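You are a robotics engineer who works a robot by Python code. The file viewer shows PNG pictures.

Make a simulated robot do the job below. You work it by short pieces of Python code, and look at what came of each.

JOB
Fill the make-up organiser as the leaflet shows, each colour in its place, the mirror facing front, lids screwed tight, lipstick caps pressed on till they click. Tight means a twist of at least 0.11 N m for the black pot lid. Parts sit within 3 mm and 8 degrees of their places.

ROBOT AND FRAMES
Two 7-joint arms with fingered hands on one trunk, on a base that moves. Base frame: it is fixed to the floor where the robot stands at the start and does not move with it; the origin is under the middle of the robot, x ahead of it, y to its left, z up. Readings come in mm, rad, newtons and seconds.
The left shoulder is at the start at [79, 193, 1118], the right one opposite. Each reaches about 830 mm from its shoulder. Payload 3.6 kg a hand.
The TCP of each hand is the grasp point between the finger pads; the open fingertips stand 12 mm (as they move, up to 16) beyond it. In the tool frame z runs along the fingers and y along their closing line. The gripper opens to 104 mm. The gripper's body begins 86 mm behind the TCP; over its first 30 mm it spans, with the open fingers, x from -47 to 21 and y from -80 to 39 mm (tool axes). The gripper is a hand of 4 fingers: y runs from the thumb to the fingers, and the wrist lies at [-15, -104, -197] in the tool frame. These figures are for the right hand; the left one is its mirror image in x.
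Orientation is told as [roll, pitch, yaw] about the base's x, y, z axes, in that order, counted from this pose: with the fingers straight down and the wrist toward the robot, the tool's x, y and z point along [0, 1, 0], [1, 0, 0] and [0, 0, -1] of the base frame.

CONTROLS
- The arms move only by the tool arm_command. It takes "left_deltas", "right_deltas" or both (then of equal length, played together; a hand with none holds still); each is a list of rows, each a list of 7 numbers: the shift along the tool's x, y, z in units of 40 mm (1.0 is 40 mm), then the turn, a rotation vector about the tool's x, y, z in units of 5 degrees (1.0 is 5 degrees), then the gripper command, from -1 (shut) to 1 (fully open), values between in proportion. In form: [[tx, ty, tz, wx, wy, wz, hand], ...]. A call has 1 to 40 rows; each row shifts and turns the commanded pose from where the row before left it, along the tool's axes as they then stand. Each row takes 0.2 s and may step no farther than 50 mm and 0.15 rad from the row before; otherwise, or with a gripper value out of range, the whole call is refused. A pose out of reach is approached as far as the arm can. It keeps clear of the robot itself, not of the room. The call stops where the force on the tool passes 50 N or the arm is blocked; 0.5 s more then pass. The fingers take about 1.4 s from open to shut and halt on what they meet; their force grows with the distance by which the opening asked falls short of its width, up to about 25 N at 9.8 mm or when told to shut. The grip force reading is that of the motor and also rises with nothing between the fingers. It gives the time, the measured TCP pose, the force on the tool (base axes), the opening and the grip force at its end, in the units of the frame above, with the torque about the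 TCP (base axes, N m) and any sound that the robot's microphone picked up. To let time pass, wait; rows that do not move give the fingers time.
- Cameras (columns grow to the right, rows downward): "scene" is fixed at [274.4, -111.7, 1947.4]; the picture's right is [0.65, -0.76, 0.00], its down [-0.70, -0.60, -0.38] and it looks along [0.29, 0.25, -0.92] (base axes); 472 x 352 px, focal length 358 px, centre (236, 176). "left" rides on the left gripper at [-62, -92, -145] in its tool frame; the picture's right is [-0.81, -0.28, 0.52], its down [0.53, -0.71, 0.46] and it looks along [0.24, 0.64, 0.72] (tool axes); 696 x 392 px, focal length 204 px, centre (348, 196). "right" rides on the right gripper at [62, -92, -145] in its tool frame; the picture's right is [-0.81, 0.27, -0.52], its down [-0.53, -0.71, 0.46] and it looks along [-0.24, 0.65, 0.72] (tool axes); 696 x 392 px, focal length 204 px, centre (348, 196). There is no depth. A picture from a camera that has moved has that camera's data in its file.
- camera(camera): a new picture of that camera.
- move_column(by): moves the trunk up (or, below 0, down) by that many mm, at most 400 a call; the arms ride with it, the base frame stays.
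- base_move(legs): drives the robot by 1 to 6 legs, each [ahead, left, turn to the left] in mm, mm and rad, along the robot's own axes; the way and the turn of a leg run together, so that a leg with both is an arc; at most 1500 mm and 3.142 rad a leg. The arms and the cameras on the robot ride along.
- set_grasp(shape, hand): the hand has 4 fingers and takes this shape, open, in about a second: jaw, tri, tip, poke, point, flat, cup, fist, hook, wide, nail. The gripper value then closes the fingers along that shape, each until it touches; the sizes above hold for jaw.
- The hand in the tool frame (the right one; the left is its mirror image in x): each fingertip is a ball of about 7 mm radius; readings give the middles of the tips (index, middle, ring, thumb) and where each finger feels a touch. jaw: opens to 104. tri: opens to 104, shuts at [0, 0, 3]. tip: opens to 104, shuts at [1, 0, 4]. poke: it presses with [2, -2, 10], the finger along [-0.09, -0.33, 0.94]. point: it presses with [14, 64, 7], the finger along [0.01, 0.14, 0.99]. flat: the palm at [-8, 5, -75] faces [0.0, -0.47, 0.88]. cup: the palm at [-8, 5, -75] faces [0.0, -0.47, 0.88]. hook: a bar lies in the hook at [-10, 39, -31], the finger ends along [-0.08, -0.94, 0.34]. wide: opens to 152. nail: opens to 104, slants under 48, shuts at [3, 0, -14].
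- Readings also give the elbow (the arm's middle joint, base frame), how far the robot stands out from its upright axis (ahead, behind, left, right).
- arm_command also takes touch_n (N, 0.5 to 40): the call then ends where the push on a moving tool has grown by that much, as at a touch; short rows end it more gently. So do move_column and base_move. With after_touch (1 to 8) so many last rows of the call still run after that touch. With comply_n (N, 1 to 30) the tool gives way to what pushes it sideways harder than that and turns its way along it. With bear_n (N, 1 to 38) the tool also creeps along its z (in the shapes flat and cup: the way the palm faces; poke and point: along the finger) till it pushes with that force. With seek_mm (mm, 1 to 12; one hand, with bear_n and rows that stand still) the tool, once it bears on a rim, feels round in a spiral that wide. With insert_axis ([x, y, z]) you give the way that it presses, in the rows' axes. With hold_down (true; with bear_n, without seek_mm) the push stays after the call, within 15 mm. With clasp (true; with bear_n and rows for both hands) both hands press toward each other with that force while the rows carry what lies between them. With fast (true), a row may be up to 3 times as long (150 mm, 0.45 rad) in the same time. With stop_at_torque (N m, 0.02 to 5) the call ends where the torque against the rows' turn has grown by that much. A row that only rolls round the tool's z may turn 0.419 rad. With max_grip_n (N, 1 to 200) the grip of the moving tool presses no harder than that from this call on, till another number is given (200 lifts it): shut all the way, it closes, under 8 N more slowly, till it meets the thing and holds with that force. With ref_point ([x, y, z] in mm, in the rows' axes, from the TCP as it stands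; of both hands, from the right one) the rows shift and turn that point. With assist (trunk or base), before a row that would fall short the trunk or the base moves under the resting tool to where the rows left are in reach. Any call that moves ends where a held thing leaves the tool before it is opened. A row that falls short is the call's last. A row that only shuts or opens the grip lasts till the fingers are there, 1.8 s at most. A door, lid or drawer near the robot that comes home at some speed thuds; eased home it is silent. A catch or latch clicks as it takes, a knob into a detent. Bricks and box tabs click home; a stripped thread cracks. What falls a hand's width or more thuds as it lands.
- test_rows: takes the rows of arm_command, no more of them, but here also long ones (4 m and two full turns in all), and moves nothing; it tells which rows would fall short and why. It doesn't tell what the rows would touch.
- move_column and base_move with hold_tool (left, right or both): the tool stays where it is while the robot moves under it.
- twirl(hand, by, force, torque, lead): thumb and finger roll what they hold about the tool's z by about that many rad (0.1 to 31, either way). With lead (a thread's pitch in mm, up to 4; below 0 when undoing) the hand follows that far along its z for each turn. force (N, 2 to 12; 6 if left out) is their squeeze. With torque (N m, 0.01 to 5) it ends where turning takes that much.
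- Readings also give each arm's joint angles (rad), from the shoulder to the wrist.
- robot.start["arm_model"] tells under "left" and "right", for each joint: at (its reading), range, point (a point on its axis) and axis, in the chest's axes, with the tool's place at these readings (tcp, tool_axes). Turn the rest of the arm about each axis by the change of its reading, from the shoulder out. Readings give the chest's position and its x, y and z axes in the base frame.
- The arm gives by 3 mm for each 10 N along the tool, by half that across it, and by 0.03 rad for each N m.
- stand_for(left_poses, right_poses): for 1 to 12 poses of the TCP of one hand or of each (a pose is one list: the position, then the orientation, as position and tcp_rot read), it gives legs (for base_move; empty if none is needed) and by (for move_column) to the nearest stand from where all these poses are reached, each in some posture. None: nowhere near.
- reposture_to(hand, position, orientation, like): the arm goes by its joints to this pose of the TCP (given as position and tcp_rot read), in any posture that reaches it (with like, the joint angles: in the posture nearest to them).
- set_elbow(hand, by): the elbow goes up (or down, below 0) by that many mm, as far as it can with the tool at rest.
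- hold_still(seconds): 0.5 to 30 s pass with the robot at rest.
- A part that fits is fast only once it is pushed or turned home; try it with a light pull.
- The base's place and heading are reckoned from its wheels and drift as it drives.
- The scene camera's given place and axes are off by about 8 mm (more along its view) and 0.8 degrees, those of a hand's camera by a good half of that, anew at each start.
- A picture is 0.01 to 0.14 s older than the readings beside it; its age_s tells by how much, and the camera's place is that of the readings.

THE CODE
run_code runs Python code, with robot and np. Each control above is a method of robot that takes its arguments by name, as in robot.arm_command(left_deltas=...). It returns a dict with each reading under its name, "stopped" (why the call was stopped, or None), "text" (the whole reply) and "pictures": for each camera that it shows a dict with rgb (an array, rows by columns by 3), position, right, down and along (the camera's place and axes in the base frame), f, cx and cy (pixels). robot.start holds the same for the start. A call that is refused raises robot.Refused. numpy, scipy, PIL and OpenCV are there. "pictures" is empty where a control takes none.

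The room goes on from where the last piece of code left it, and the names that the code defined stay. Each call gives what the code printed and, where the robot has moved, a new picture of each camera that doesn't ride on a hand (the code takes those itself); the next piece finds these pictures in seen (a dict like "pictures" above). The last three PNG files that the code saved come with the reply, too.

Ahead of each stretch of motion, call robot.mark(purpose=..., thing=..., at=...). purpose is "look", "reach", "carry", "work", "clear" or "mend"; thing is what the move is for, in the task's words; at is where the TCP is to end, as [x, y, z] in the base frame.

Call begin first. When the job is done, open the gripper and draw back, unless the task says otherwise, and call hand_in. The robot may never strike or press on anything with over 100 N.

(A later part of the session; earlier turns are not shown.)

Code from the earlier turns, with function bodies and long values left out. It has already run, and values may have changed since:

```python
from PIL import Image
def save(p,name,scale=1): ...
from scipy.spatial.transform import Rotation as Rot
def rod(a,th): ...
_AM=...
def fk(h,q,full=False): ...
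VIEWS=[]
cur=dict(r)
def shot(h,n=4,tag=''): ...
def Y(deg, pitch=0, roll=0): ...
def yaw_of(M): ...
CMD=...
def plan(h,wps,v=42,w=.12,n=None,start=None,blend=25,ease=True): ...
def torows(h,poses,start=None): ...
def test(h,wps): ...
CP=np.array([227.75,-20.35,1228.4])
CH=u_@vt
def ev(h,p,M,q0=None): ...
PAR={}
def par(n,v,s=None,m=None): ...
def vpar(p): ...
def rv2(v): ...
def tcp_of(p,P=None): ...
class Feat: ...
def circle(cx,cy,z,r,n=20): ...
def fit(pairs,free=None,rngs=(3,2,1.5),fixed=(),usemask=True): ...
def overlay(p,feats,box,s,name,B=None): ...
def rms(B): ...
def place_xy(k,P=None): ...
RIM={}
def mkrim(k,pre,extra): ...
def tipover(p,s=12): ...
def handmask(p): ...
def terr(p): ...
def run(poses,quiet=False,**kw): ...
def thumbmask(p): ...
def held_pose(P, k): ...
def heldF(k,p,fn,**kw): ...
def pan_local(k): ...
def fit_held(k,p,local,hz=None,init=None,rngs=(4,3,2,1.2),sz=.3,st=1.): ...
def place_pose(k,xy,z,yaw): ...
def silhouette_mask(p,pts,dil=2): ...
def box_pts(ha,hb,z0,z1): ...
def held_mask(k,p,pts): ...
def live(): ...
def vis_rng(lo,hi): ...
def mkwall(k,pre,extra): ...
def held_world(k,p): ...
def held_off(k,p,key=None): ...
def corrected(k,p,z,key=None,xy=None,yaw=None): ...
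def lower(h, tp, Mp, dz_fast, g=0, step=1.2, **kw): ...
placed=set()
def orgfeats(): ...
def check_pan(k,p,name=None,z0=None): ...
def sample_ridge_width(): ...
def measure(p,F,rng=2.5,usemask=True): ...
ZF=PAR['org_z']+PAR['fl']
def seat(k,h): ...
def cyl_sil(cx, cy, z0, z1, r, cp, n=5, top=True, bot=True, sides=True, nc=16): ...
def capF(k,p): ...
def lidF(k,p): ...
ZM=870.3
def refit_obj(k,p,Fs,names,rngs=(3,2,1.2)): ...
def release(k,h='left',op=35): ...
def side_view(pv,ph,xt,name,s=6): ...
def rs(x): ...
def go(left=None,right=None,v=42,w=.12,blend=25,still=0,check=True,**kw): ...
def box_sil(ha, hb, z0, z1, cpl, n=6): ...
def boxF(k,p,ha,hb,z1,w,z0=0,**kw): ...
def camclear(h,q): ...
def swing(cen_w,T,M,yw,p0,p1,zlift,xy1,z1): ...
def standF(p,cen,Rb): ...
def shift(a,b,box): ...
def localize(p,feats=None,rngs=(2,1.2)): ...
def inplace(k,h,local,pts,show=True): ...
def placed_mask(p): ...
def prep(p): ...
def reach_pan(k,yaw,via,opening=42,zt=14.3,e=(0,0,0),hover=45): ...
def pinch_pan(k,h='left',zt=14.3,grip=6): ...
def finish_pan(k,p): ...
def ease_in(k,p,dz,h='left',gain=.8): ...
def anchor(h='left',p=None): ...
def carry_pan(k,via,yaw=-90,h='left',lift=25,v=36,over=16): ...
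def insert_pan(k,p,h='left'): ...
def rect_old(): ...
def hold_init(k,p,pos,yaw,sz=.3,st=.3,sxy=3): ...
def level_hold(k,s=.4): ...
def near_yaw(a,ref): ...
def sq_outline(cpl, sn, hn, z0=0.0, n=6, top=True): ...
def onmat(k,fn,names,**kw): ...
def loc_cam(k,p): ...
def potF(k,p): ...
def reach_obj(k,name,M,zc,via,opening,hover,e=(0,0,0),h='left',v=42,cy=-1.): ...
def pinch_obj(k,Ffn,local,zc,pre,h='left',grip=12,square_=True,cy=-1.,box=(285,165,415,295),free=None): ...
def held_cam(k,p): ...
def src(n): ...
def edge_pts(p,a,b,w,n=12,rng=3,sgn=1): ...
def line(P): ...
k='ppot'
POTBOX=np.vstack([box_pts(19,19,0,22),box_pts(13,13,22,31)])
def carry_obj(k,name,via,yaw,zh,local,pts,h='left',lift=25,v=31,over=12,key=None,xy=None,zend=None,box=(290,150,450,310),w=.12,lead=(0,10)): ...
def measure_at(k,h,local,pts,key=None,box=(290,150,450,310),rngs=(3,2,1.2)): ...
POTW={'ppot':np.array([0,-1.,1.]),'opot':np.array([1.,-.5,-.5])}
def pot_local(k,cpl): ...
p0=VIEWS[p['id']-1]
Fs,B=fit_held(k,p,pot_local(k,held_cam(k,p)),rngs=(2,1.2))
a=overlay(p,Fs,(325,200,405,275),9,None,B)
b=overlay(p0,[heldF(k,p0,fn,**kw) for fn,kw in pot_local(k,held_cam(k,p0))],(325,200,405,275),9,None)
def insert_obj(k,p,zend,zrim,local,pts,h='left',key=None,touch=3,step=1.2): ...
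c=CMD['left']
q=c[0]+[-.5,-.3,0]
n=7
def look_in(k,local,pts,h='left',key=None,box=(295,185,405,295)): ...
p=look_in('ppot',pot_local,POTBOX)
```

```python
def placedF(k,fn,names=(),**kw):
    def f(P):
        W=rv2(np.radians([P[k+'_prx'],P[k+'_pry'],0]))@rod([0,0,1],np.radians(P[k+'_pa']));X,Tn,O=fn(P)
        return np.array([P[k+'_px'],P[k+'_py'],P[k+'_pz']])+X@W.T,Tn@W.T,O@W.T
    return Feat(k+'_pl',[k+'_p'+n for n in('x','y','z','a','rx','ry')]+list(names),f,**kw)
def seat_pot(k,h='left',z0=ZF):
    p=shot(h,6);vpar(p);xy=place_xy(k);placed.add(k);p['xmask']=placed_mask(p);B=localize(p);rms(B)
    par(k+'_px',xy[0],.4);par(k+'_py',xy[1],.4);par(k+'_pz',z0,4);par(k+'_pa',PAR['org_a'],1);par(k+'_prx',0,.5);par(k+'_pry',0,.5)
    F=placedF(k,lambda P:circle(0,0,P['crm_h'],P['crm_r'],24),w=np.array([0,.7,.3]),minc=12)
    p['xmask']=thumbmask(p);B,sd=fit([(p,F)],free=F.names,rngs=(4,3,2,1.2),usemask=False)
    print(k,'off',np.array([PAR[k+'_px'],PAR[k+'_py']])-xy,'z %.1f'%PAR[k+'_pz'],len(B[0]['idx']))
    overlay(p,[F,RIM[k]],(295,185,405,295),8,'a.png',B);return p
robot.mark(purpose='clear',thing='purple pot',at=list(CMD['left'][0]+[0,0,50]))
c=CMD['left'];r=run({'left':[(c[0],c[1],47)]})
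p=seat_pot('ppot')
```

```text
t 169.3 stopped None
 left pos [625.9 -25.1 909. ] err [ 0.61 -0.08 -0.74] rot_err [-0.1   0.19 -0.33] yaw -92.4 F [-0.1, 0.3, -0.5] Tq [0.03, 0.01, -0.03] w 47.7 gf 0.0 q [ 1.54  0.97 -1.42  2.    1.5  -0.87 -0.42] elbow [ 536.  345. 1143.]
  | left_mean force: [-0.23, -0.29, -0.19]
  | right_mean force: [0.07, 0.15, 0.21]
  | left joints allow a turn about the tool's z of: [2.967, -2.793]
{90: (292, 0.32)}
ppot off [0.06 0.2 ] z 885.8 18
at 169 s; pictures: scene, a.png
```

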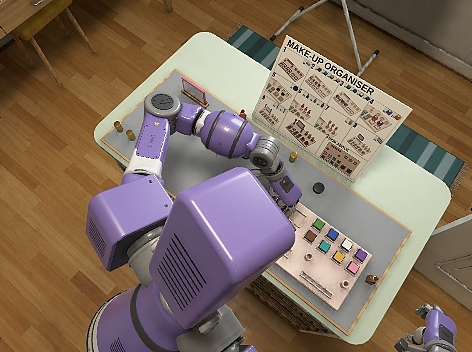

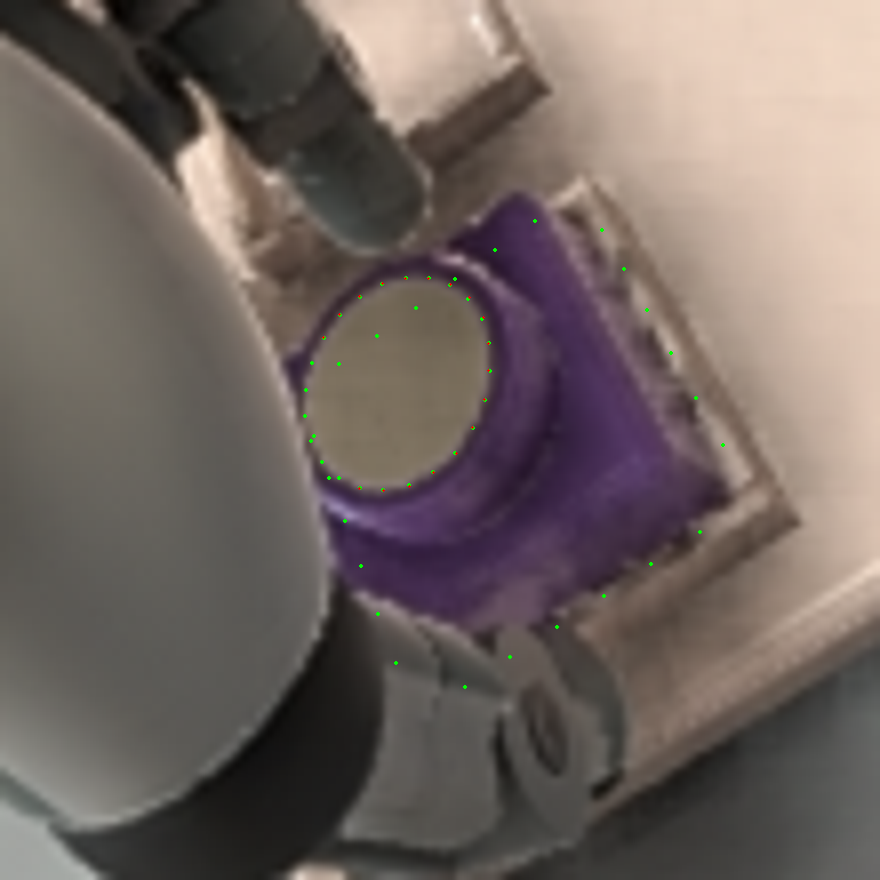

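```python
def hand_spheres(h,g):
    s=1 if h=='left' else -1;o=[];g=max(g,10)
    def seg(a,b,ra,rb,n,lab):
        for t in np.linspace(0,1,n): o.append((np.array(a,float)*(1-t)+np.array(b,float)*t,ra*(1-t)+rb*t,lab))
    ky=max(50,g/2+22)
    seg((0,g/2+6,4),(-3,ky-2,-35),8,10,6,'index');seg((-3,ky-2,-35),(-8,42,-78),10,12,5,'index')
    seg((0,-g/2-7,3),(0,min(-g/2-13,-30),-30),8,13,5,'thumb');seg((0,min(-g/2-13,-30),-30),(0,-30,-85),13,19,5,'thumb')
    for xx,zz in((10,-32),(33,-39)):
        seg((xx-3,-3,-55),(xx,22,zz),8,10,4,'curl');seg((xx,22,zz),(xx+3,48,-55),10,11,4,'curl');seg((xx+3,48,-55),(xx+3,35,-85),11,12,3,'curl')
    for xx in(-6,13,32): seg((xx,24,-88),(xx,-62,-122),15,17,7,'palm')
    seg((13,-50,-135),(15,-104,-197),32,45,4,'wrist');seg((-20,-75,-145),(-62,-92,-150),18,24,3,'camera')
    return np.array([a for a,_,_ in o])*[s,1,1],np.array([r for _,r,_ in o]),[l for _,_,l in o]
def d_cyl(X,x,y,z0,z1,r):
    a=np.hypot(X[:,0]-x,X[:,1]-y)-r;b=np.maximum(z0-X[:,2],X[:,2]-z1);return np.hypot(np.maximum(a,0),np.maximum(b,0))+np.minimum(np.maximum(a,b),0)
def d_box(X,x,y,yaw,ha,hb,z0,z1):
    q=np.abs((X-[x,y,(z0+z1)/2])@rod([0,0,1],np.radians(yaw)))-[ha,hb,(z1-z0)/2];return np.linalg.norm(np.maximum(q,0),axis=1)+np.minimum(q.max(1),0)
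OB={'mat':lambda X:X[:,2]-ZM,'org':lambda X:d_box(X,578,-165.1,2.08,100,170,ZM,885),
 'brT':lambda X:d_cyl(X,646.3,428.8,ZM,985,7),'cupT':lambda X:d_cyl(X,646.3,428.8,ZM,890,17),'brK':lambda X:np.minimum(d_cyl(X,647.6,358.7,ZM,985,7),d_cyl(X,647.6,358.7,950,986,13)),'cupK':lambda X:d_cyl(X,647.6,358.7,ZM,890,17),
 'mirror':lambda X:d_box(X,748.3,452,3,4,50,ZM,954),'stand':lambda X:d_box(X,746,450,3,12,57,ZM,888),
 'lpink':lambda X:d_cyl(X,687.5,363.5,ZM,936,13),'lred':lambda X:d_cyl(X,793.6,269.4,ZM,936,13),'lbrown':lambda X:d_cyl(X,615,-364,ZM,936,13),
 'capA':lambda X:d_cyl(X,488.3,561,ZM,910,11),'capB':lambda X:d_cyl(X,492.5,507,ZM,910,11),'capC':lambda X:d_cyl(X,782.8,43.4,ZM,910,11),
 'lid1':lambda X:d_cyl(X,697.5,173.8,ZM,882.5,18),'lid2':lambda X:d_cyl(X,756.1,-82.8,ZM,882.5,18),'opot':lambda X:d_box(X,675,504.6,34.65,19,19,ZM,900),
 'leaflet':lambda X:d_box(X,860,52,3,25,205,ZM,1200),
 'ppot':lambda X:d_box(X,*place_xy('ppot'),2,19,19,ZM,915)}
for kk in('lbrown','lpink','lred'): OB['s_'+kk]=(lambda xy:lambda X:d_box(X,*xy,2,15,15,ZM,900.5))(place_xy(kk))
for kk in('brT','brK'): OB['s_'+kk]=(lambda xy:lambda X:d_cyl(X,*xy,ZM,910.6,11))(place_xy(kk))
OB['s_mirror']=lambda X:d_box(X,*place_xy('mirror'),2,8,54,ZM,898)
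def clear(h,poses,skip=(),held=None,thr=25):
    res={};pp=[tuple(CMD[h])]+list(poses)
    for i in range(len(pp)-1):
        for t in(.33,.66,1):
            T_=pp[i][0]*(1-t)+pp[i+1][0]*t;M_=pp[i+1][1] if t>.5 else pp[i][1];C_,r_,lab=hand_spheres(h,pp[i+1][2] if held is None else held[2])
            if held is not None: C_=np.vstack([C_,held[0]]);r_=np.r_[r_,held[1]];lab=lab+['held']*len(held[1])
            X=T_+C_@M_.T
            for n,f in OB.items():
                if n in skip: continue
                d=f(X)-r_;j=d.argmin()
                if d[j]<res.get(n,(thr,))[0]: res[n]=(round(float(d[j]),1),lab[j],i)
    print('clearance',res)
def tryp(h,wps,skip=(),held=None,v=42,w=.12,blend=18):
    P_=plan(h,wps,v,w,blend=blend);clear(h,P_,skip,held);print(len(P_),robot.test_rows(**{h+'_deltas':torows(h,P_)})['text'][:400]);return P_
Mo=Y(34.65);c=CMD['left']
tg=np.array([675,504.6,ZM+16.5])-Mo@np.array([0,-1,3.4])
via=[(c[0]+[0,0,40],None,50),((610,120,985),Y(-70),56),((585,330,1000),Y(-15),56),((600,470,985),Y(25),56),((655,512,950),Mo,56)]
P_=tryp('left',via+[(tg+[0,0,35],Mo,56),(tg,Mo,56)])
```

```text
clearance {'org': (17.2, 'index', 0), 'ppot': (1.7, 'index', 0), 'brK': (5.7, 'index', 15), 'brT': (3.5, 'index', 17), 'opot': (7.0, 'thumb', 22), 'mat': (7.9, 'index', 23), 'mirror': (23.3, 'index', 23), 'stand': (23.4, 'index', 23)}
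24 every row is in reach
left fingertips at the last pose, as now bent (base frame): [[703.0, 522.0, 886.0], [670.0, 508.0, 938.0], [658.0, 521.0, 946.0], [651.0, 486.0, 887.0]]
at 169 s; pictures: scene
```

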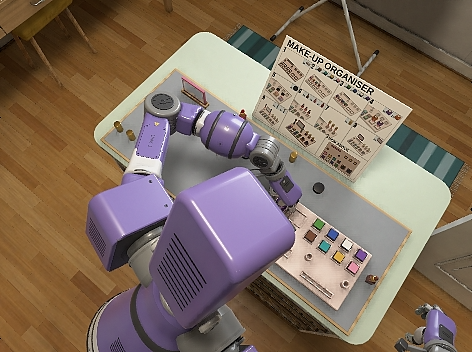

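```python
via=[(c[0]+[0,0,40],None,50),((610,120,990),Y(-70),56),((600,320,1025),Y(-15),56),((622,480,1018),Y(28),56),((668,512,965),Mo,56)]
P_=tryp('left',via+[(tg+[0,0,35],Mo,56),(tg,Mo,56)])
for q_ in P_[8:20:2]: print(q_[0].round(),np.round(ev('left',q_[0],q_[1])[1:4],2))
```

```text
clearance {'org': (17.3, 'index', 0), 'ppot': (1.8, 'index', 0), 'brK': (24.8, 'index', 15), 'brT': (23.5, 'index', 17), 'opot': (7.0, 'thumb', 23), 'mat': (7.9, 'index', 23), 'mirror': (23.3, 'index', 23), 'stand': (23.4, 'index', 23)}
24 every row is in reach
left fingertips at the last pose, as now bent (base frame): [[703.0, 522.0, 886.0], [669.0, 508.0, 938.0], [657.0, 521.0, 946.0], [651.0, 486.0, 887.0]]
[ 605.  212. 1006.] [0.   0.15 4.  ]
[ 603.  262. 1015.] [0.   0.15 4.  ]
[ 600.  312. 1024.] [0.   0.17 4.  ]
[ 606.  363. 1023.] [0.   0.23 4.  ]
[ 613.  414. 1021.] [0.   0.32 4.  ]
[ 620.  464. 1019.] [0.   0.43 4.  ]
at 169 s; pictures: scene
```

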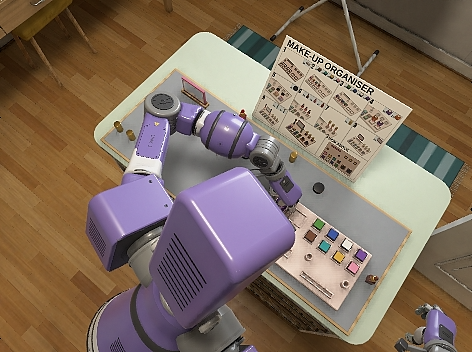

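```python
k='opot'
r=reach_obj(k,'orange pot',Mo,16.0,via,56,35)
p=shot('left',6);vpar(p);Fs=potF(k,p);B,sd=refit_obj(k,p,Fs,[k+'_x',k+'_y',k+'_a'],rngs=(4,3,2,1.2));T,M=tcp_of(p)
print([round(PAR[k+'_'+n],2) for n in'xya'],T,yaw_of(M),[len(b['idx']) for b in B])
overlay(p,Fs,(285,165,415,295),8,'a.png',B);save(p,'b.png',2)
```

```text
t 174.5 stopped None
 left pos [680.7 503.2 889.7] err [ 4.93 -1.93 -0.5 ] rot_err [ 0.16  0.18 -0.16] yaw 34.5 F [0.1, 0.6, -0.7] Tq [-0.01, -0.02, -0.03] w 54.9 gf 0.0 q [ 1.51  1.8  -1.66  1.73  0.85 -0.68  1.29] elbow [ 338.  470. 1234.]
  | left joints allow a turn about the tool's z of: [0.349, -2.443]
[np.float64(674.81), np.float64(505.49), np.float64(35.11)] [679.64 503.35 890.49] 34.58269035866998 [15, 13]
at 175 s; pictures: scene, a.png, b.png
```

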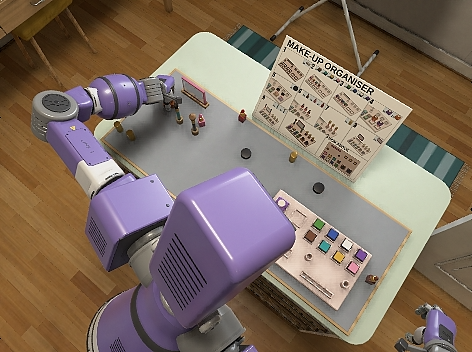

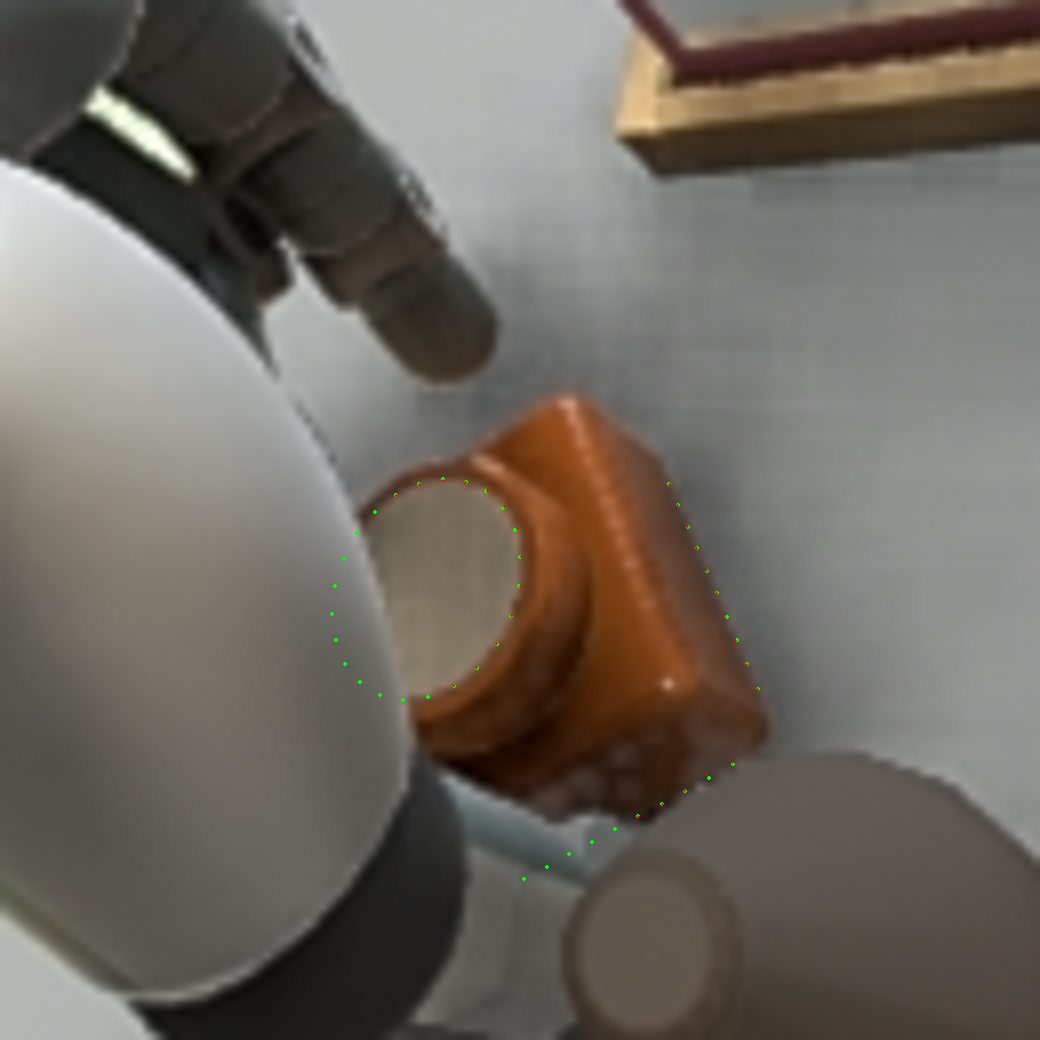

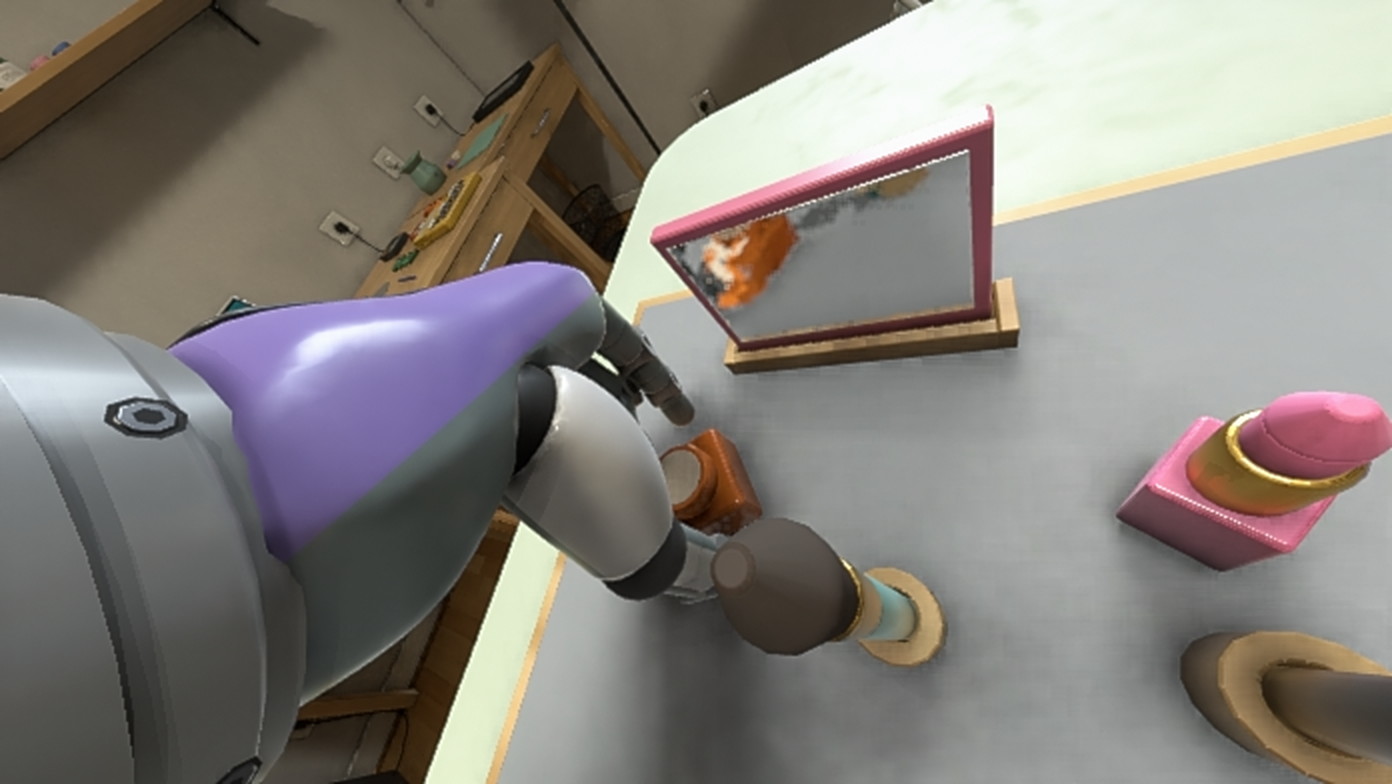

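```python
pv_pink=p
p=pinch_obj('opot',potF,pot_local,16.0,46,grip=14)
```

```text
correction [-4.    2.69 -0.79] 0.4 28 res 0.11
t 176.4 stopped None
 left pos [674.2 505.1 891.3] err [ 2.43 -2.71  1.89] rot_err [ 0.28  0.2  -0.12] yaw 34.9 F [-0.2, 0.2, 0.0] Tq [0.01, -0.01, 0.01] w 33.3 gf 13.9 q [ 1.51  1.81 -1.66  1.74  0.84 -0.68  1.3 ] elbow [ 333.  470. 1237.]
  | left_touch: [[1.1, 18.8, 3.9], -, -, [0.4, -20.0, 2.6]]
  | left joints allow a turn about the tool's z of: [0.349, -2.443]
[[1.7, 21.8, 3.6], [8.1, -4.5, -54.0], [25.2, -6.3, -61.3], [-0.2, -24.4, 2.9]]
opot in hand: x 0.48(0.12) y 0.43(0.25) z 20.97(0.28) a 0.57(0.59) rx -0.10(0.28) ry -0.18(0.21) n 28 res 0.07
at 176 s; pictures: scene, a.png
```

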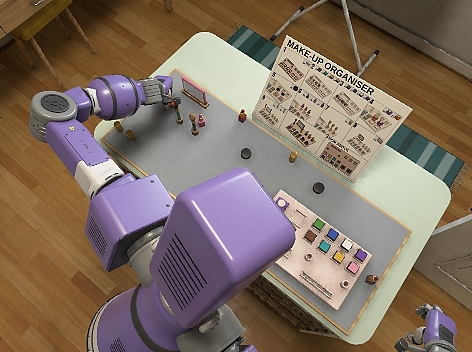

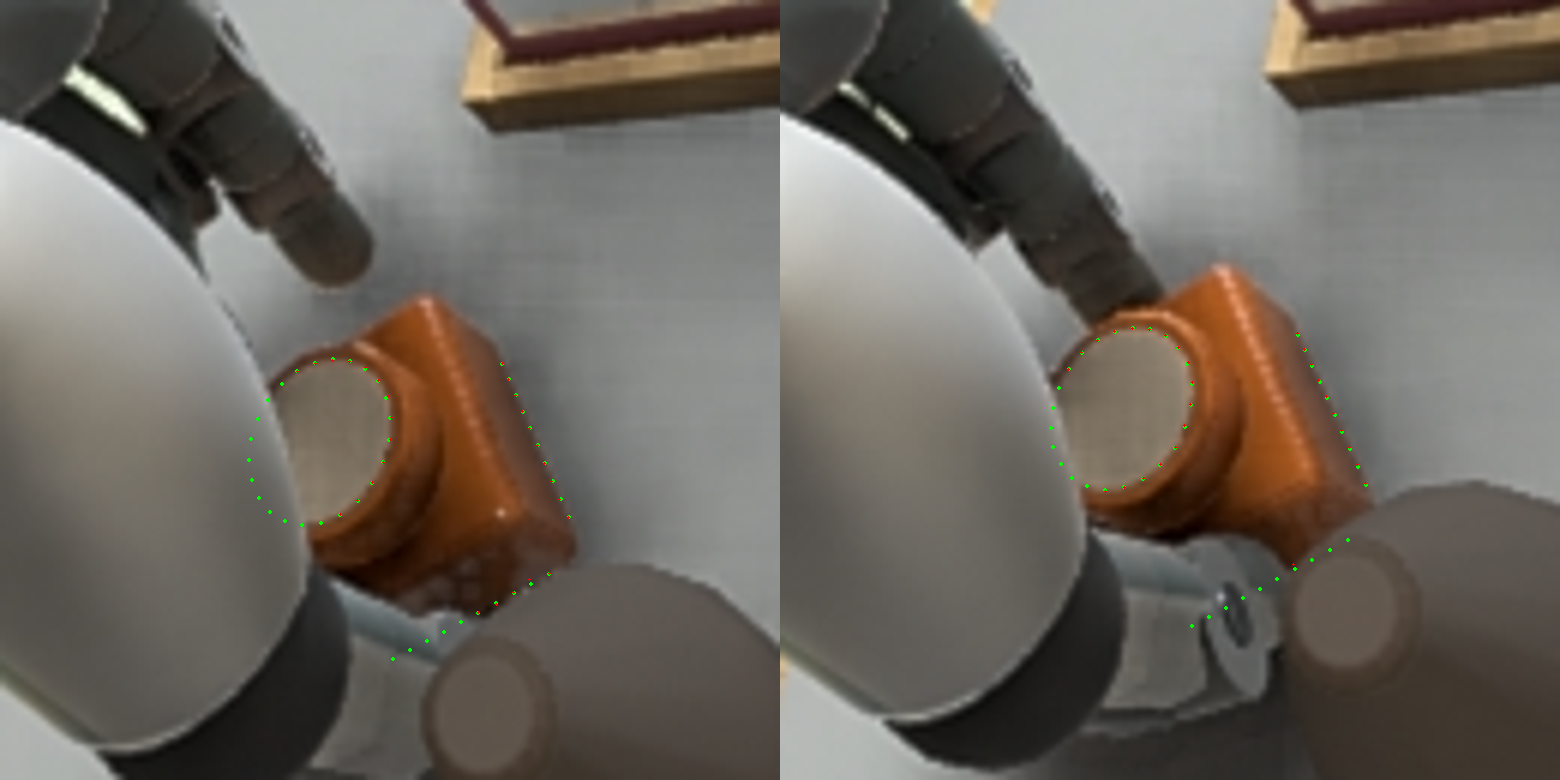

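```python
pv_pink2=p
k='opot';OB.pop('opot',None)
def held_sph(k,rad,zs):
    t,Ro=held_pose(PAR,k);return np.array([t+Ro[:,2]*z for z in zs]),np.array([rad]*len(zs),float)
def pot_sph(k):
    t,Ro=held_pose(PAR,k);X=np.array([[a,b,z] for a in(-13,0,13) for b in(-13,0,13) for z in(6,16)],float);return t+X@Ro.T,np.full(len(X),6.5),34
tp,Mp=place_pose(k,place_xy(k),900.6,PAR['org_a']-90);c=CMD['left']
via=[((640,515,930),Y(32),0),((572,490,935),Y(18),0),((556,400,938),Y(-10),0),((565,290,942),Y(-40),0),((612,90,955),Y(-80),0),((626,-50,956),Mp,0)]
P_=tryp('left',[(c[0]+[0,0,28],None,0)]+via+[(tp+[0,3,22],Mp,0),(tp,Mp,0)],held=pot_sph(k),v=31,blend=14)
```

```text
clearance {'mat': (0.9, 'held', 0), 'brT': (19.1, 'index', 7), 'brK': (6.9, 'curl', 11), 'ppot': (13.9, 'thumb', 27), 'org': (15.1, 'held', 27)}
28 every row is in reach
left fingertips at the last pose, as now bent (base frame): [[629.0, -114.0, 917.0], [635.0, -88.0, 975.0], [652.0, -84.0, 982.0], [627.0, -67.0, 918.0]]
at 176 s; pictures: scene
```

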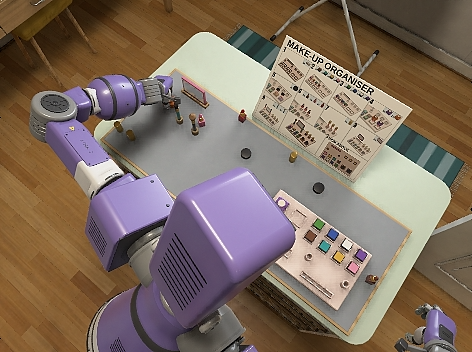

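```python
via=[((640,515,930),Y(32),0),((566,490,935),Y(20),0),((542,400,940),Y(-2),0),((548,290,945),Y(-35),0),((610,90,955),Y(-80),0),((626,-50,956),Mp,0)]
P_=tryp('left',[(c[0]+[0,0,28],None,0)]+via+[(tp+[0,3,22],Mp,0),(tp,Mp,0)],held=pot_sph(k),v=31,blend=14)
p=carry_obj('opot','orange pot',via,-90,900.6,pot_local,POTBOX,lift=28,over=22,lead=(0,3))
```

```text
clearance {'mat': (0.9, 'held', 0), 'brK': (23.3, 'curl', 11), 'ppot': (13.9, 'thumb', 27), 'org': (15.1, 'held', 27)}
28 every row is in reach
left fingertips at the last pose, as now bent (base frame): [[629.0, -114.0, 917.0], [635.0, -88.0, 975.0], [652.0, -84.0, 982.0], [627.0, -67.0, 918.0]]
t 182.7 stopped None
 left pos [625.8 -89.8 922.3] err [-1.08 -0.2  -0.77] rot_err [ 0.12  0.13 -0.15] yaw -88.6 F [-0.5, 0.4, -0.7] Tq [-0.01, -0.02, 0.0] w 32.0 gf 13.6 q [-0.81  2.57  0.77  1.95 -1.36  0.27  2.97] elbow [ 591.  240. 1296.]
  | left_touch: [[0.6, 18.1, 4.2], -, -, [0.3, -19.7, 2.8]]
  | left joints allow a turn about the tool's z of: [0.0, 0.0]
{94: (274, 0.19)}
opot in hand: x -0.01(0.12) y -0.74(0.20) z 20.71(0.28) a 0.21(0.56) rx 0.13(0.30) ry -0.63(0.25) n 30 res 0.11
off from place [-0.82  2.06]  z 902.0  yaw off -0.36 tilt [ 0.53 -0.26]
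[0.4, -0.01, -0.68, 0.08, -0.4, 2.17] [[0.3, 22.6, 3.9], [8.2, -2.3, -58.1], [25.2, -3.6, -66.0], [-0.2, -24.4, 2.9]]
at 183 s; pictures: scene, a.png
```

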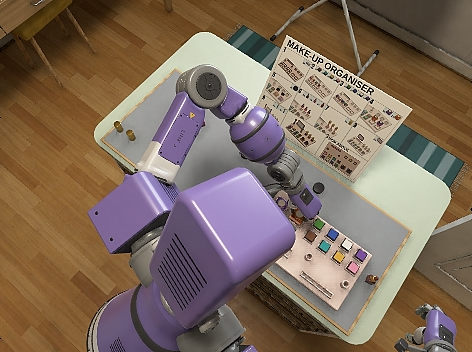

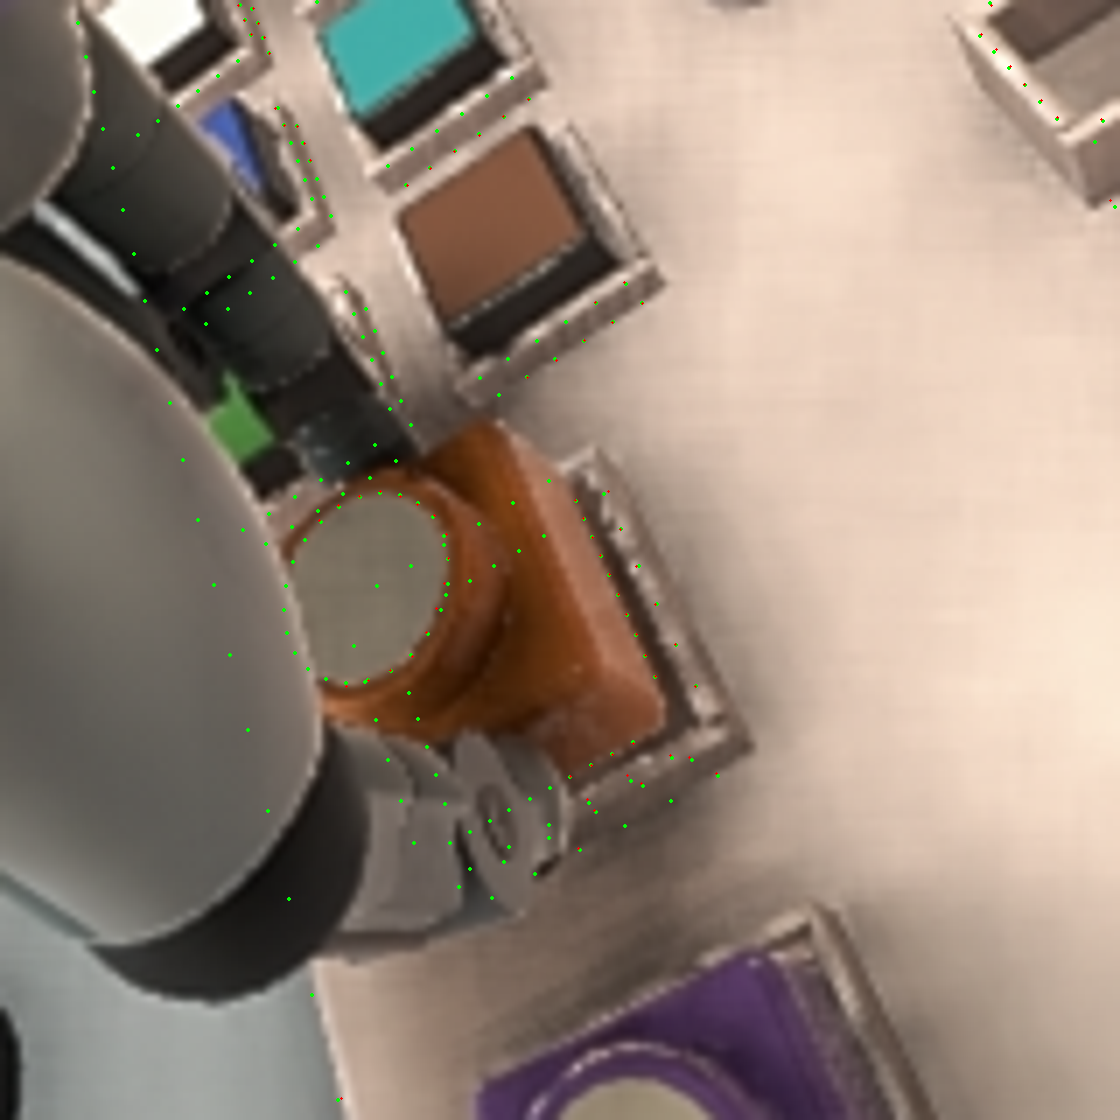

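```python
tp,Mp=corrected(k,p,886.6)
test('left',[(tp+[0,0,8],Mp,0),(tp,Mp,0)])
print(_AM['left'][5],cur['left_joint angles'])
print(cur['text'][:1500])
```

```text
off from place [-0.82  2.06]  z 902.0  yaw off -0.36 tilt [ 0.53 -0.26]
left every row is in reach
left fingertips at the last pose, as now bent (base frame): [[629.0, -115.0, 903.0], [635.0, -90.0, 965.0], [652.0, -88.0, 973.0], [627.0, -68.0, 903.0]]
[[-1.15  2.97]
 [-0.4   2.57]
 [-2.57  2.57]
 [ 0.03  2.51]
 [-2.86  2.86]
 [-2.01  2.01]
 [-3.    3.  ]] [-0.808, 2.566, 0.77, 1.953, -1.36, 0.272, 2.974]
t: 182.7
left_position: [625.8, -89.8, 922.3]
left_tcp_rot: [0.001, 0.004, -1.547]
left_wrist_force: [-0.5, 0.4, -0.7]
left_torque: [-0.01, -0.02, 0.0]
left_grip_width: 32.0
left_grasp_force: 13.6
left_shape: tip
left_fingertips: [[0.3, 22.6, 3.9], [8.2, -2.3, -58.1], [25.2, -3.6, -66.0], [-0.2, -24.4, 2.9]]
left_touch: [[0.6, 18.1, 4.2], -, -, [0.3, -19.7, 2.8]]
left_joint angles: [-0.808, 2.566, 0.77, 1.953, -1.36, 0.272, 2.974]
left_elbow: [590.6, 240.4, 1295.8]
right_position: [557.5, -479.5, 1009.9]
right_tcp_rot: [0.001, 0.001, 0.003]
right_wrist_force: [-0.3, 0.2, -0.3]
right_torque: [0.0, 0.01, 0.03]
right_grip_width: 49.3
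right_grasp_force: 0.1
right_shape: tri
right_fingertips: [[8.0, 32.8, 3.8], [-7.7, 31.7, 3.7], [-25.4, -6.8, -56.1], [-0.4, -31.7, 2.8]]
right_joint angles: [1.876, 1.499, -1.501, 1.96, -1.737, 0.915, -2.894]
right_elbow: [167.3, -523.1, 1215.6]
left joints allow a turn about the tool's z of: [0.0, 0.0]
trunk travel left (down, up): [-450.0, 86.0]
robot x, y, heading: [190.4, -9.8, -0.261]
stands out: [545.0, 260.0, 421.0, 564.0]
chest position: [229.6, -21.4, 1228.1]
chest axes: [[0.8866, -0.2383, -0.3965], [0.2596, 0.9657, 0.0], [0.3829, -0.103, 0.918]]
at 183 s; pictures: scene
```

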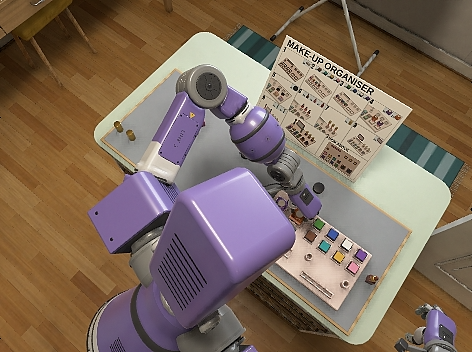

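```python
p=insert_obj('opot',p,887.5,893.6,pot_local,POTBOX,touch=4)
```

```text
off from place [-0.82  2.06]  z 902.0  yaw off -0.36 tilt [ 0.53 -0.26]
t 184.1 stopped stopped in row 4 (left hand): the force on the tool changed by as much as was asked; the commanded pose now lies on the row's line, as far along as the tool got
 left pos [628.4 -92.7 914.9] err [ 0.89 -1.13 -0.36] rot_err [-0.18  0.19 -0.45] yaw -88.6 F [-0.9, -0.3, -0.9] Tq [0.01, 0.01, -0.01] w 32.0 gf 13.9 q [-0.83  2.57  0.78  1.94 -1.41  0.26  3.  ] elbow [ 592.  240. 1288.]
  | left_touch: [[0.0, 18.5, 4.0], -, -, [-0.4, -19.9, 3.6]]
  | left joints allow a turn about the tool's z of: [0.0, 0.0]
  | stopped in row 4 (left hand): the force on the tool changed by as much as was asked; the commanded pose now lies on the row's line, as far along as the tool got
{95: (257, 0.23)}
opot in hand: x 0.46(0.12) y -0.05(0.21) z 20.84(0.27) a -0.15(0.59) rx 0.19(0.31) ry 0.35(0.24) n 31 res 0.13
off from place [ 1.9  -0.68]  z 893.5  yaw off -0.79 tilt [-0.9   0.02]
at 184 s; pictures: scene, a.png
```

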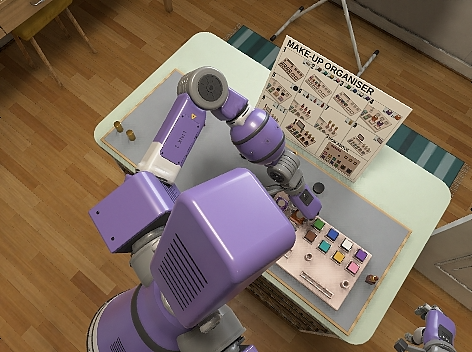

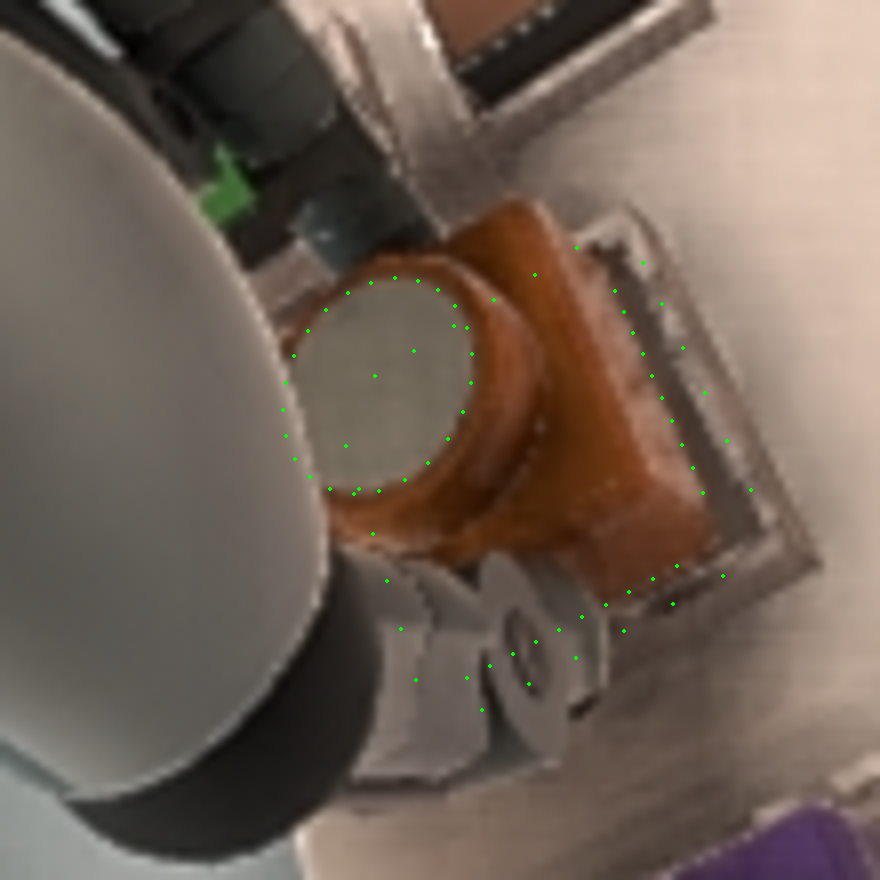

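```python
def nudge(k,p,dz,h='left',key=None,gain=1.,touch=4,xy=None,step=1.):
    X,W=held_world(k,p);off=X[:2]-(place_xy(key or k) if xy is None else xy);c=CMD[h];q=c[0]-np.r_[off*gain,0];n=int(np.ceil(dz/step))
    return run({h:[(q,c[1],0)]+[(q-[0,0,dz*(i+1)/n],c[1],0) for i in range(n)]},touch_n=touch)
r=nudge('opot',p,6.5)
p=look_in('opot',pot_local,POTBOX)
```

```text
t 186.2 stopped None
 left pos [627.4 -92.2 907. ] err [ 1.79 -1.31 -1.76] rot_err [-0.18  0.3  -0.45] yaw -88.6 F [0.3, -0.8, -0.1] Tq [-0.03, -0.02, 0.0] w 32.0 gf 14.0 q [-0.85  2.57  0.78  1.94 -1.45  0.26  3.03] elbow [ 591.  238. 1282.]
  | left_touch: [[0.3, 18.0, 3.4], -, -, [-0.2, -20.1, 2.7]]
  | left joints allow a turn about the tool's z of: [0.0, 0.0]
{96: (246, 0.22)}
opot in hand: x 0.72(0.12) y 0.74(0.23) z 21.10(0.28) a 1.86(0.60) rx -0.58(0.32) ry -0.59(0.24) n 30 res 0.14
off from place [ 1.02 -1.22]  z 886.6  yaw off 1.25 tilt [0.09 0.82]
at 186 s; pictures: scene, a.png
```

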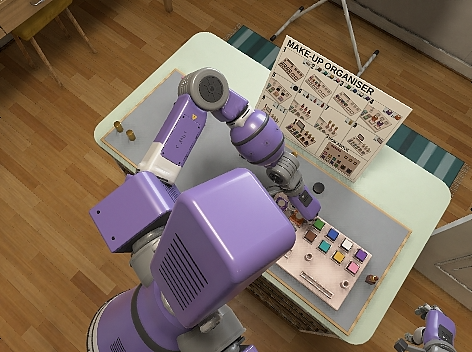

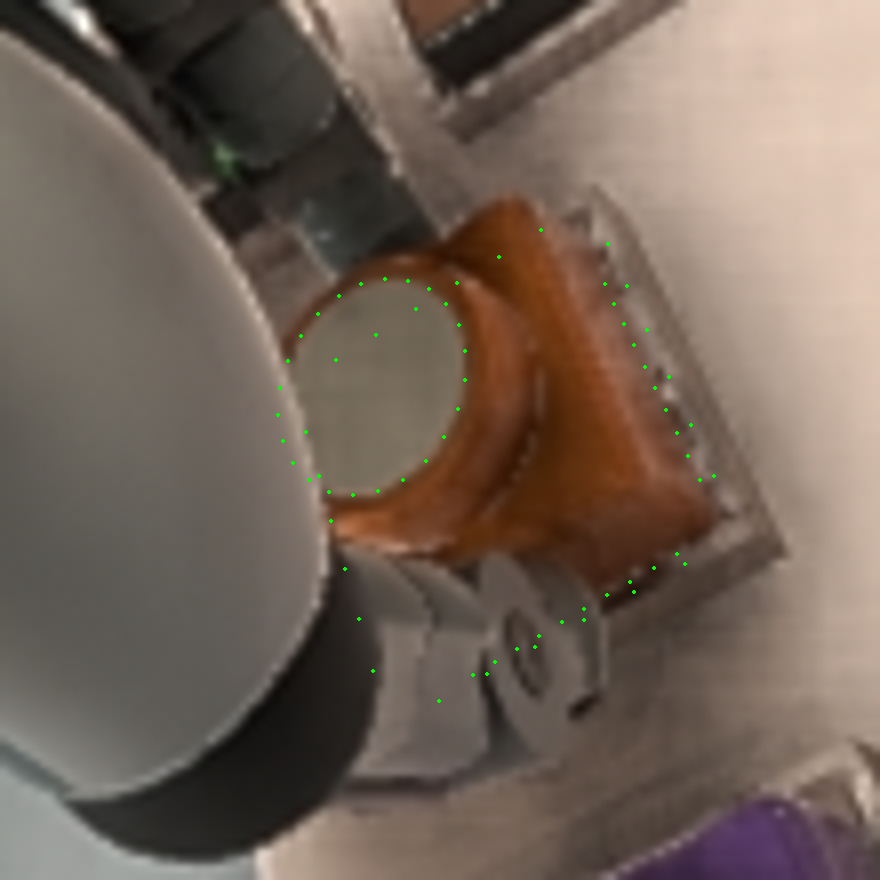

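```python
robot.mark(purpose='clear',thing='orange pot',at=list(CMD['left'][0]+[0,0,50]))
c=CMD['left'];r=run({'left':[(c[0],c[1],45)]})
p=seat_pot('opot')
OB['opot']=lambda X:d_box(X,*place_xy('opot'),2,19,19,ZM,915)
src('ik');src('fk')
```

```text
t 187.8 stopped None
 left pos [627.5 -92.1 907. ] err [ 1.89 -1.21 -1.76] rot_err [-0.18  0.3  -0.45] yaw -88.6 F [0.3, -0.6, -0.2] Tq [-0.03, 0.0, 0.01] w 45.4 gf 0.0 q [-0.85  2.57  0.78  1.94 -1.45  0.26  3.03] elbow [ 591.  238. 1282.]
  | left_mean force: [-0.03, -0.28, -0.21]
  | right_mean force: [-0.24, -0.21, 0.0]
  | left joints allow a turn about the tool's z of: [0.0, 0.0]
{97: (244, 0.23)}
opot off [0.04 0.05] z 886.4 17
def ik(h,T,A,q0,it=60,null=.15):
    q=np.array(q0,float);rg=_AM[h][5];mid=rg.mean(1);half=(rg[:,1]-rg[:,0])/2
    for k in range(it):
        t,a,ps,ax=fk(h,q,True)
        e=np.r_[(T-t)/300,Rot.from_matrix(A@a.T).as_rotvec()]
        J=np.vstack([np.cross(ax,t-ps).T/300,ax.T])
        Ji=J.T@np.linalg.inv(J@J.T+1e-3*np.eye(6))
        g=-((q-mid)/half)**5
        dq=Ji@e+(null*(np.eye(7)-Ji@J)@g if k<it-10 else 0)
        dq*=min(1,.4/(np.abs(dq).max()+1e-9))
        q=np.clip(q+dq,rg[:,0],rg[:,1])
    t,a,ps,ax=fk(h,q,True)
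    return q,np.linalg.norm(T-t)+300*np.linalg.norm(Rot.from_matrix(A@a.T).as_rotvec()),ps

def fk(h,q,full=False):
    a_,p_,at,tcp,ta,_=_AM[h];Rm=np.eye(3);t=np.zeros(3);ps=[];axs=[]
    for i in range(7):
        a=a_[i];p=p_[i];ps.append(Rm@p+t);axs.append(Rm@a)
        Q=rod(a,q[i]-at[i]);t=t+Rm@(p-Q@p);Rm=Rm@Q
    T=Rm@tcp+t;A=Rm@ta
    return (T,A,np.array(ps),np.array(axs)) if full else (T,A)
at 188 s; pictures: scene, a.png
```

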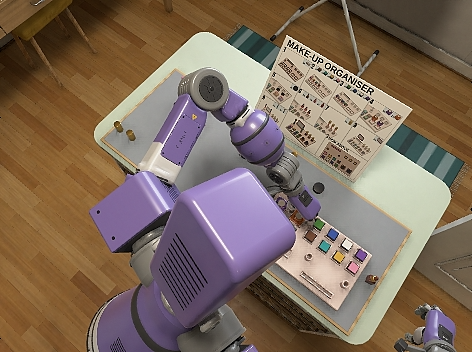

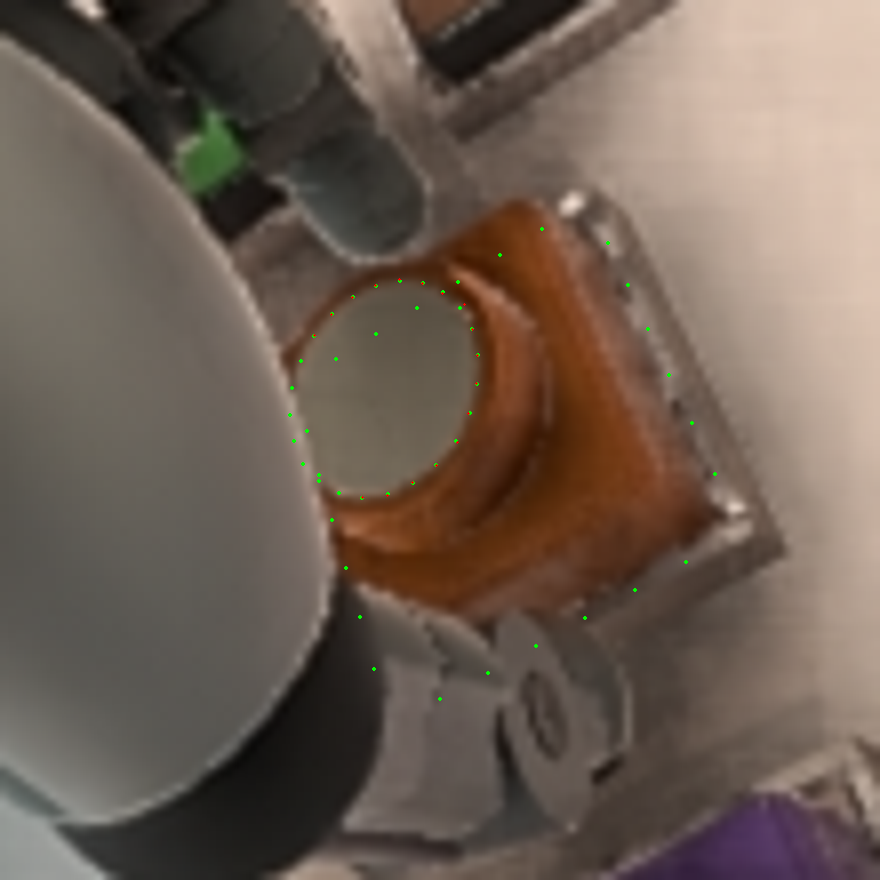

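```python
print(CP,CH)
def selfmotion(h,q,sgn,n=200,st=.05):
    q=np.array(q,float);T0,A0=fk(h,q);out=[];prev=None
    for i in range(n):
        t,a,ps,ax=fk(h,q,True);J=np.vstack([np.cross(ax,t-ps).T/300,ax.T]);N=np.linalg.svd(J)[2][-1]
        if prev is None: N*=sgn*np.sign(N[0])
        elif N@prev<0: N=-N
        prev=N;q=q+st*N
        for _ in range(3):
            t,a,ps,ax=fk(h,q,True);J=np.vstack([np.cross(ax,t-ps).T/300,ax.T]);e=np.r_[(T0-t)/300,Rot.from_matrix(A0@a.T).as_rotvec()];q=q+np.linalg.pinv(J)@e
        out.append((q.copy(),CH@ps[3]+CP))
    return out
q=cur['left_joint angles']
for sg in(1,-1):
    print(sg)
    for q_,e_ in selfmotion('left',q,sg,120)[::8]: print(np.round(q_,2),e_.round())
```

```text
[ 227.75  -20.35 1228.4 ] [[ 0.89  0.26  0.38]
 [-0.24  0.97 -0.1 ]
 [-0.39 -0.    0.92]]
1
[-0.83  2.58  0.75  1.94 -1.42  0.23  3.02] [ 592.  236. 1291.]
[-0.75  2.67  0.62  1.94 -1.16  0.12  2.82] [ 590.  213. 1315.]
[-0.72  2.71  0.58  1.94 -0.87  0.08  2.56] [ 588.  204. 1323.]
[-0.71  2.72  0.56  1.94 -0.58  0.06  2.29] [ 588.  199. 1327.]
[-0.7   2.74  0.54  1.94 -0.29  0.05  2.01] [ 587.  195. 1330.]
[-0.69  2.75  0.53  1.94 -0.    0.05  1.73] [ 587.  192. 1333.]
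[-0.68  2.76  0.51  1.94  0.28  0.05  1.45] [ 586.  189. 1335.]
[-0.68  2.77  0.5   1.94  0.57  0.06  1.17] [ 585.  185. 1337.]
[-0.66  2.79  0.48  1.94  0.86  0.08  0.9 ] [ 584.  180. 1341.]
[-0.64  2.83  0.44  1.94  1.15  0.11  0.64] [ 582.  170. 1348.]
[-0.6   2.94  0.34  1.94  1.43  0.24  0.44] [ 574.  140. 1363.]
[-0.54  3.15  0.17  1.94  1.6   0.46  0.4 ] [ 555.   84. 1379.]
[-0.53  3.38 -0.    1.94  1.72  0.71  0.44] [ 529.   23. 1378.]
[-0.55  3.6  -0.19  1.94  1.83  0.95  0.5 ] [ 499.  -33. 1360.]
[-0.62  3.81 -0.4   1.94  1.93  1.17  0.59] [ 469.  -77. 1327.]
-1
[-0.87  2.55  0.8   1.94 -1.47  0.28  3.04] [ 592.  243. 1281.]
[-1.05  2.44  1.05  1.94 -1.61  0.47  3.06] [ 589.  270. 1237.]
[-1.25  2.38  1.32  1.94 -1.69  0.65  3.03] [ 581.  286. 1192.]
[-1.47  2.36  1.59  1.94 -1.77  0.82  2.99] [ 570.  293. 1148.]
[-1.69  2.39  1.87  1.94 -1.84  0.98  2.94] [ 555.  292. 1104.]
[-1.9   2.46  2.13  1.94 -1.92  1.16  2.87] [ 536.  281. 1060.]
[-2.08  2.58  2.38  1.94 -2.02  1.34  2.79] [ 513.  258. 1017.]
[-2.22  2.74  2.6   1.94 -2.14  1.54  2.68] [485. 222. 978.]
[-2.31  2.93  2.8   1.94 -2.29  1.72  2.54] [456. 174. 952.]
[-2.37  3.14  2.97  1.94 -2.47  1.88  2.37] [429. 120. 940.]
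[-2.39  3.34  3.12  1.94 -2.68  1.99  2.18] [406.  66. 943.]
[-2.38  3.53  3.27  1.94 -2.9   2.07  1.96] [390.  16. 959.]
[-2.33  3.71  3.43  1.94 -3.13  2.09  1.74] [379. -29. 985.]
[-2.25  3.87  3.61  1.94 -3.35  2.07  1.53] [ 374.  -66. 1019.]
[-2.13  4.01  3.83  1.94 -3.54  2.02  1.34] [ 374.  -94. 1057.]
at 188 s; pictures: none, as the robot has not moved
```

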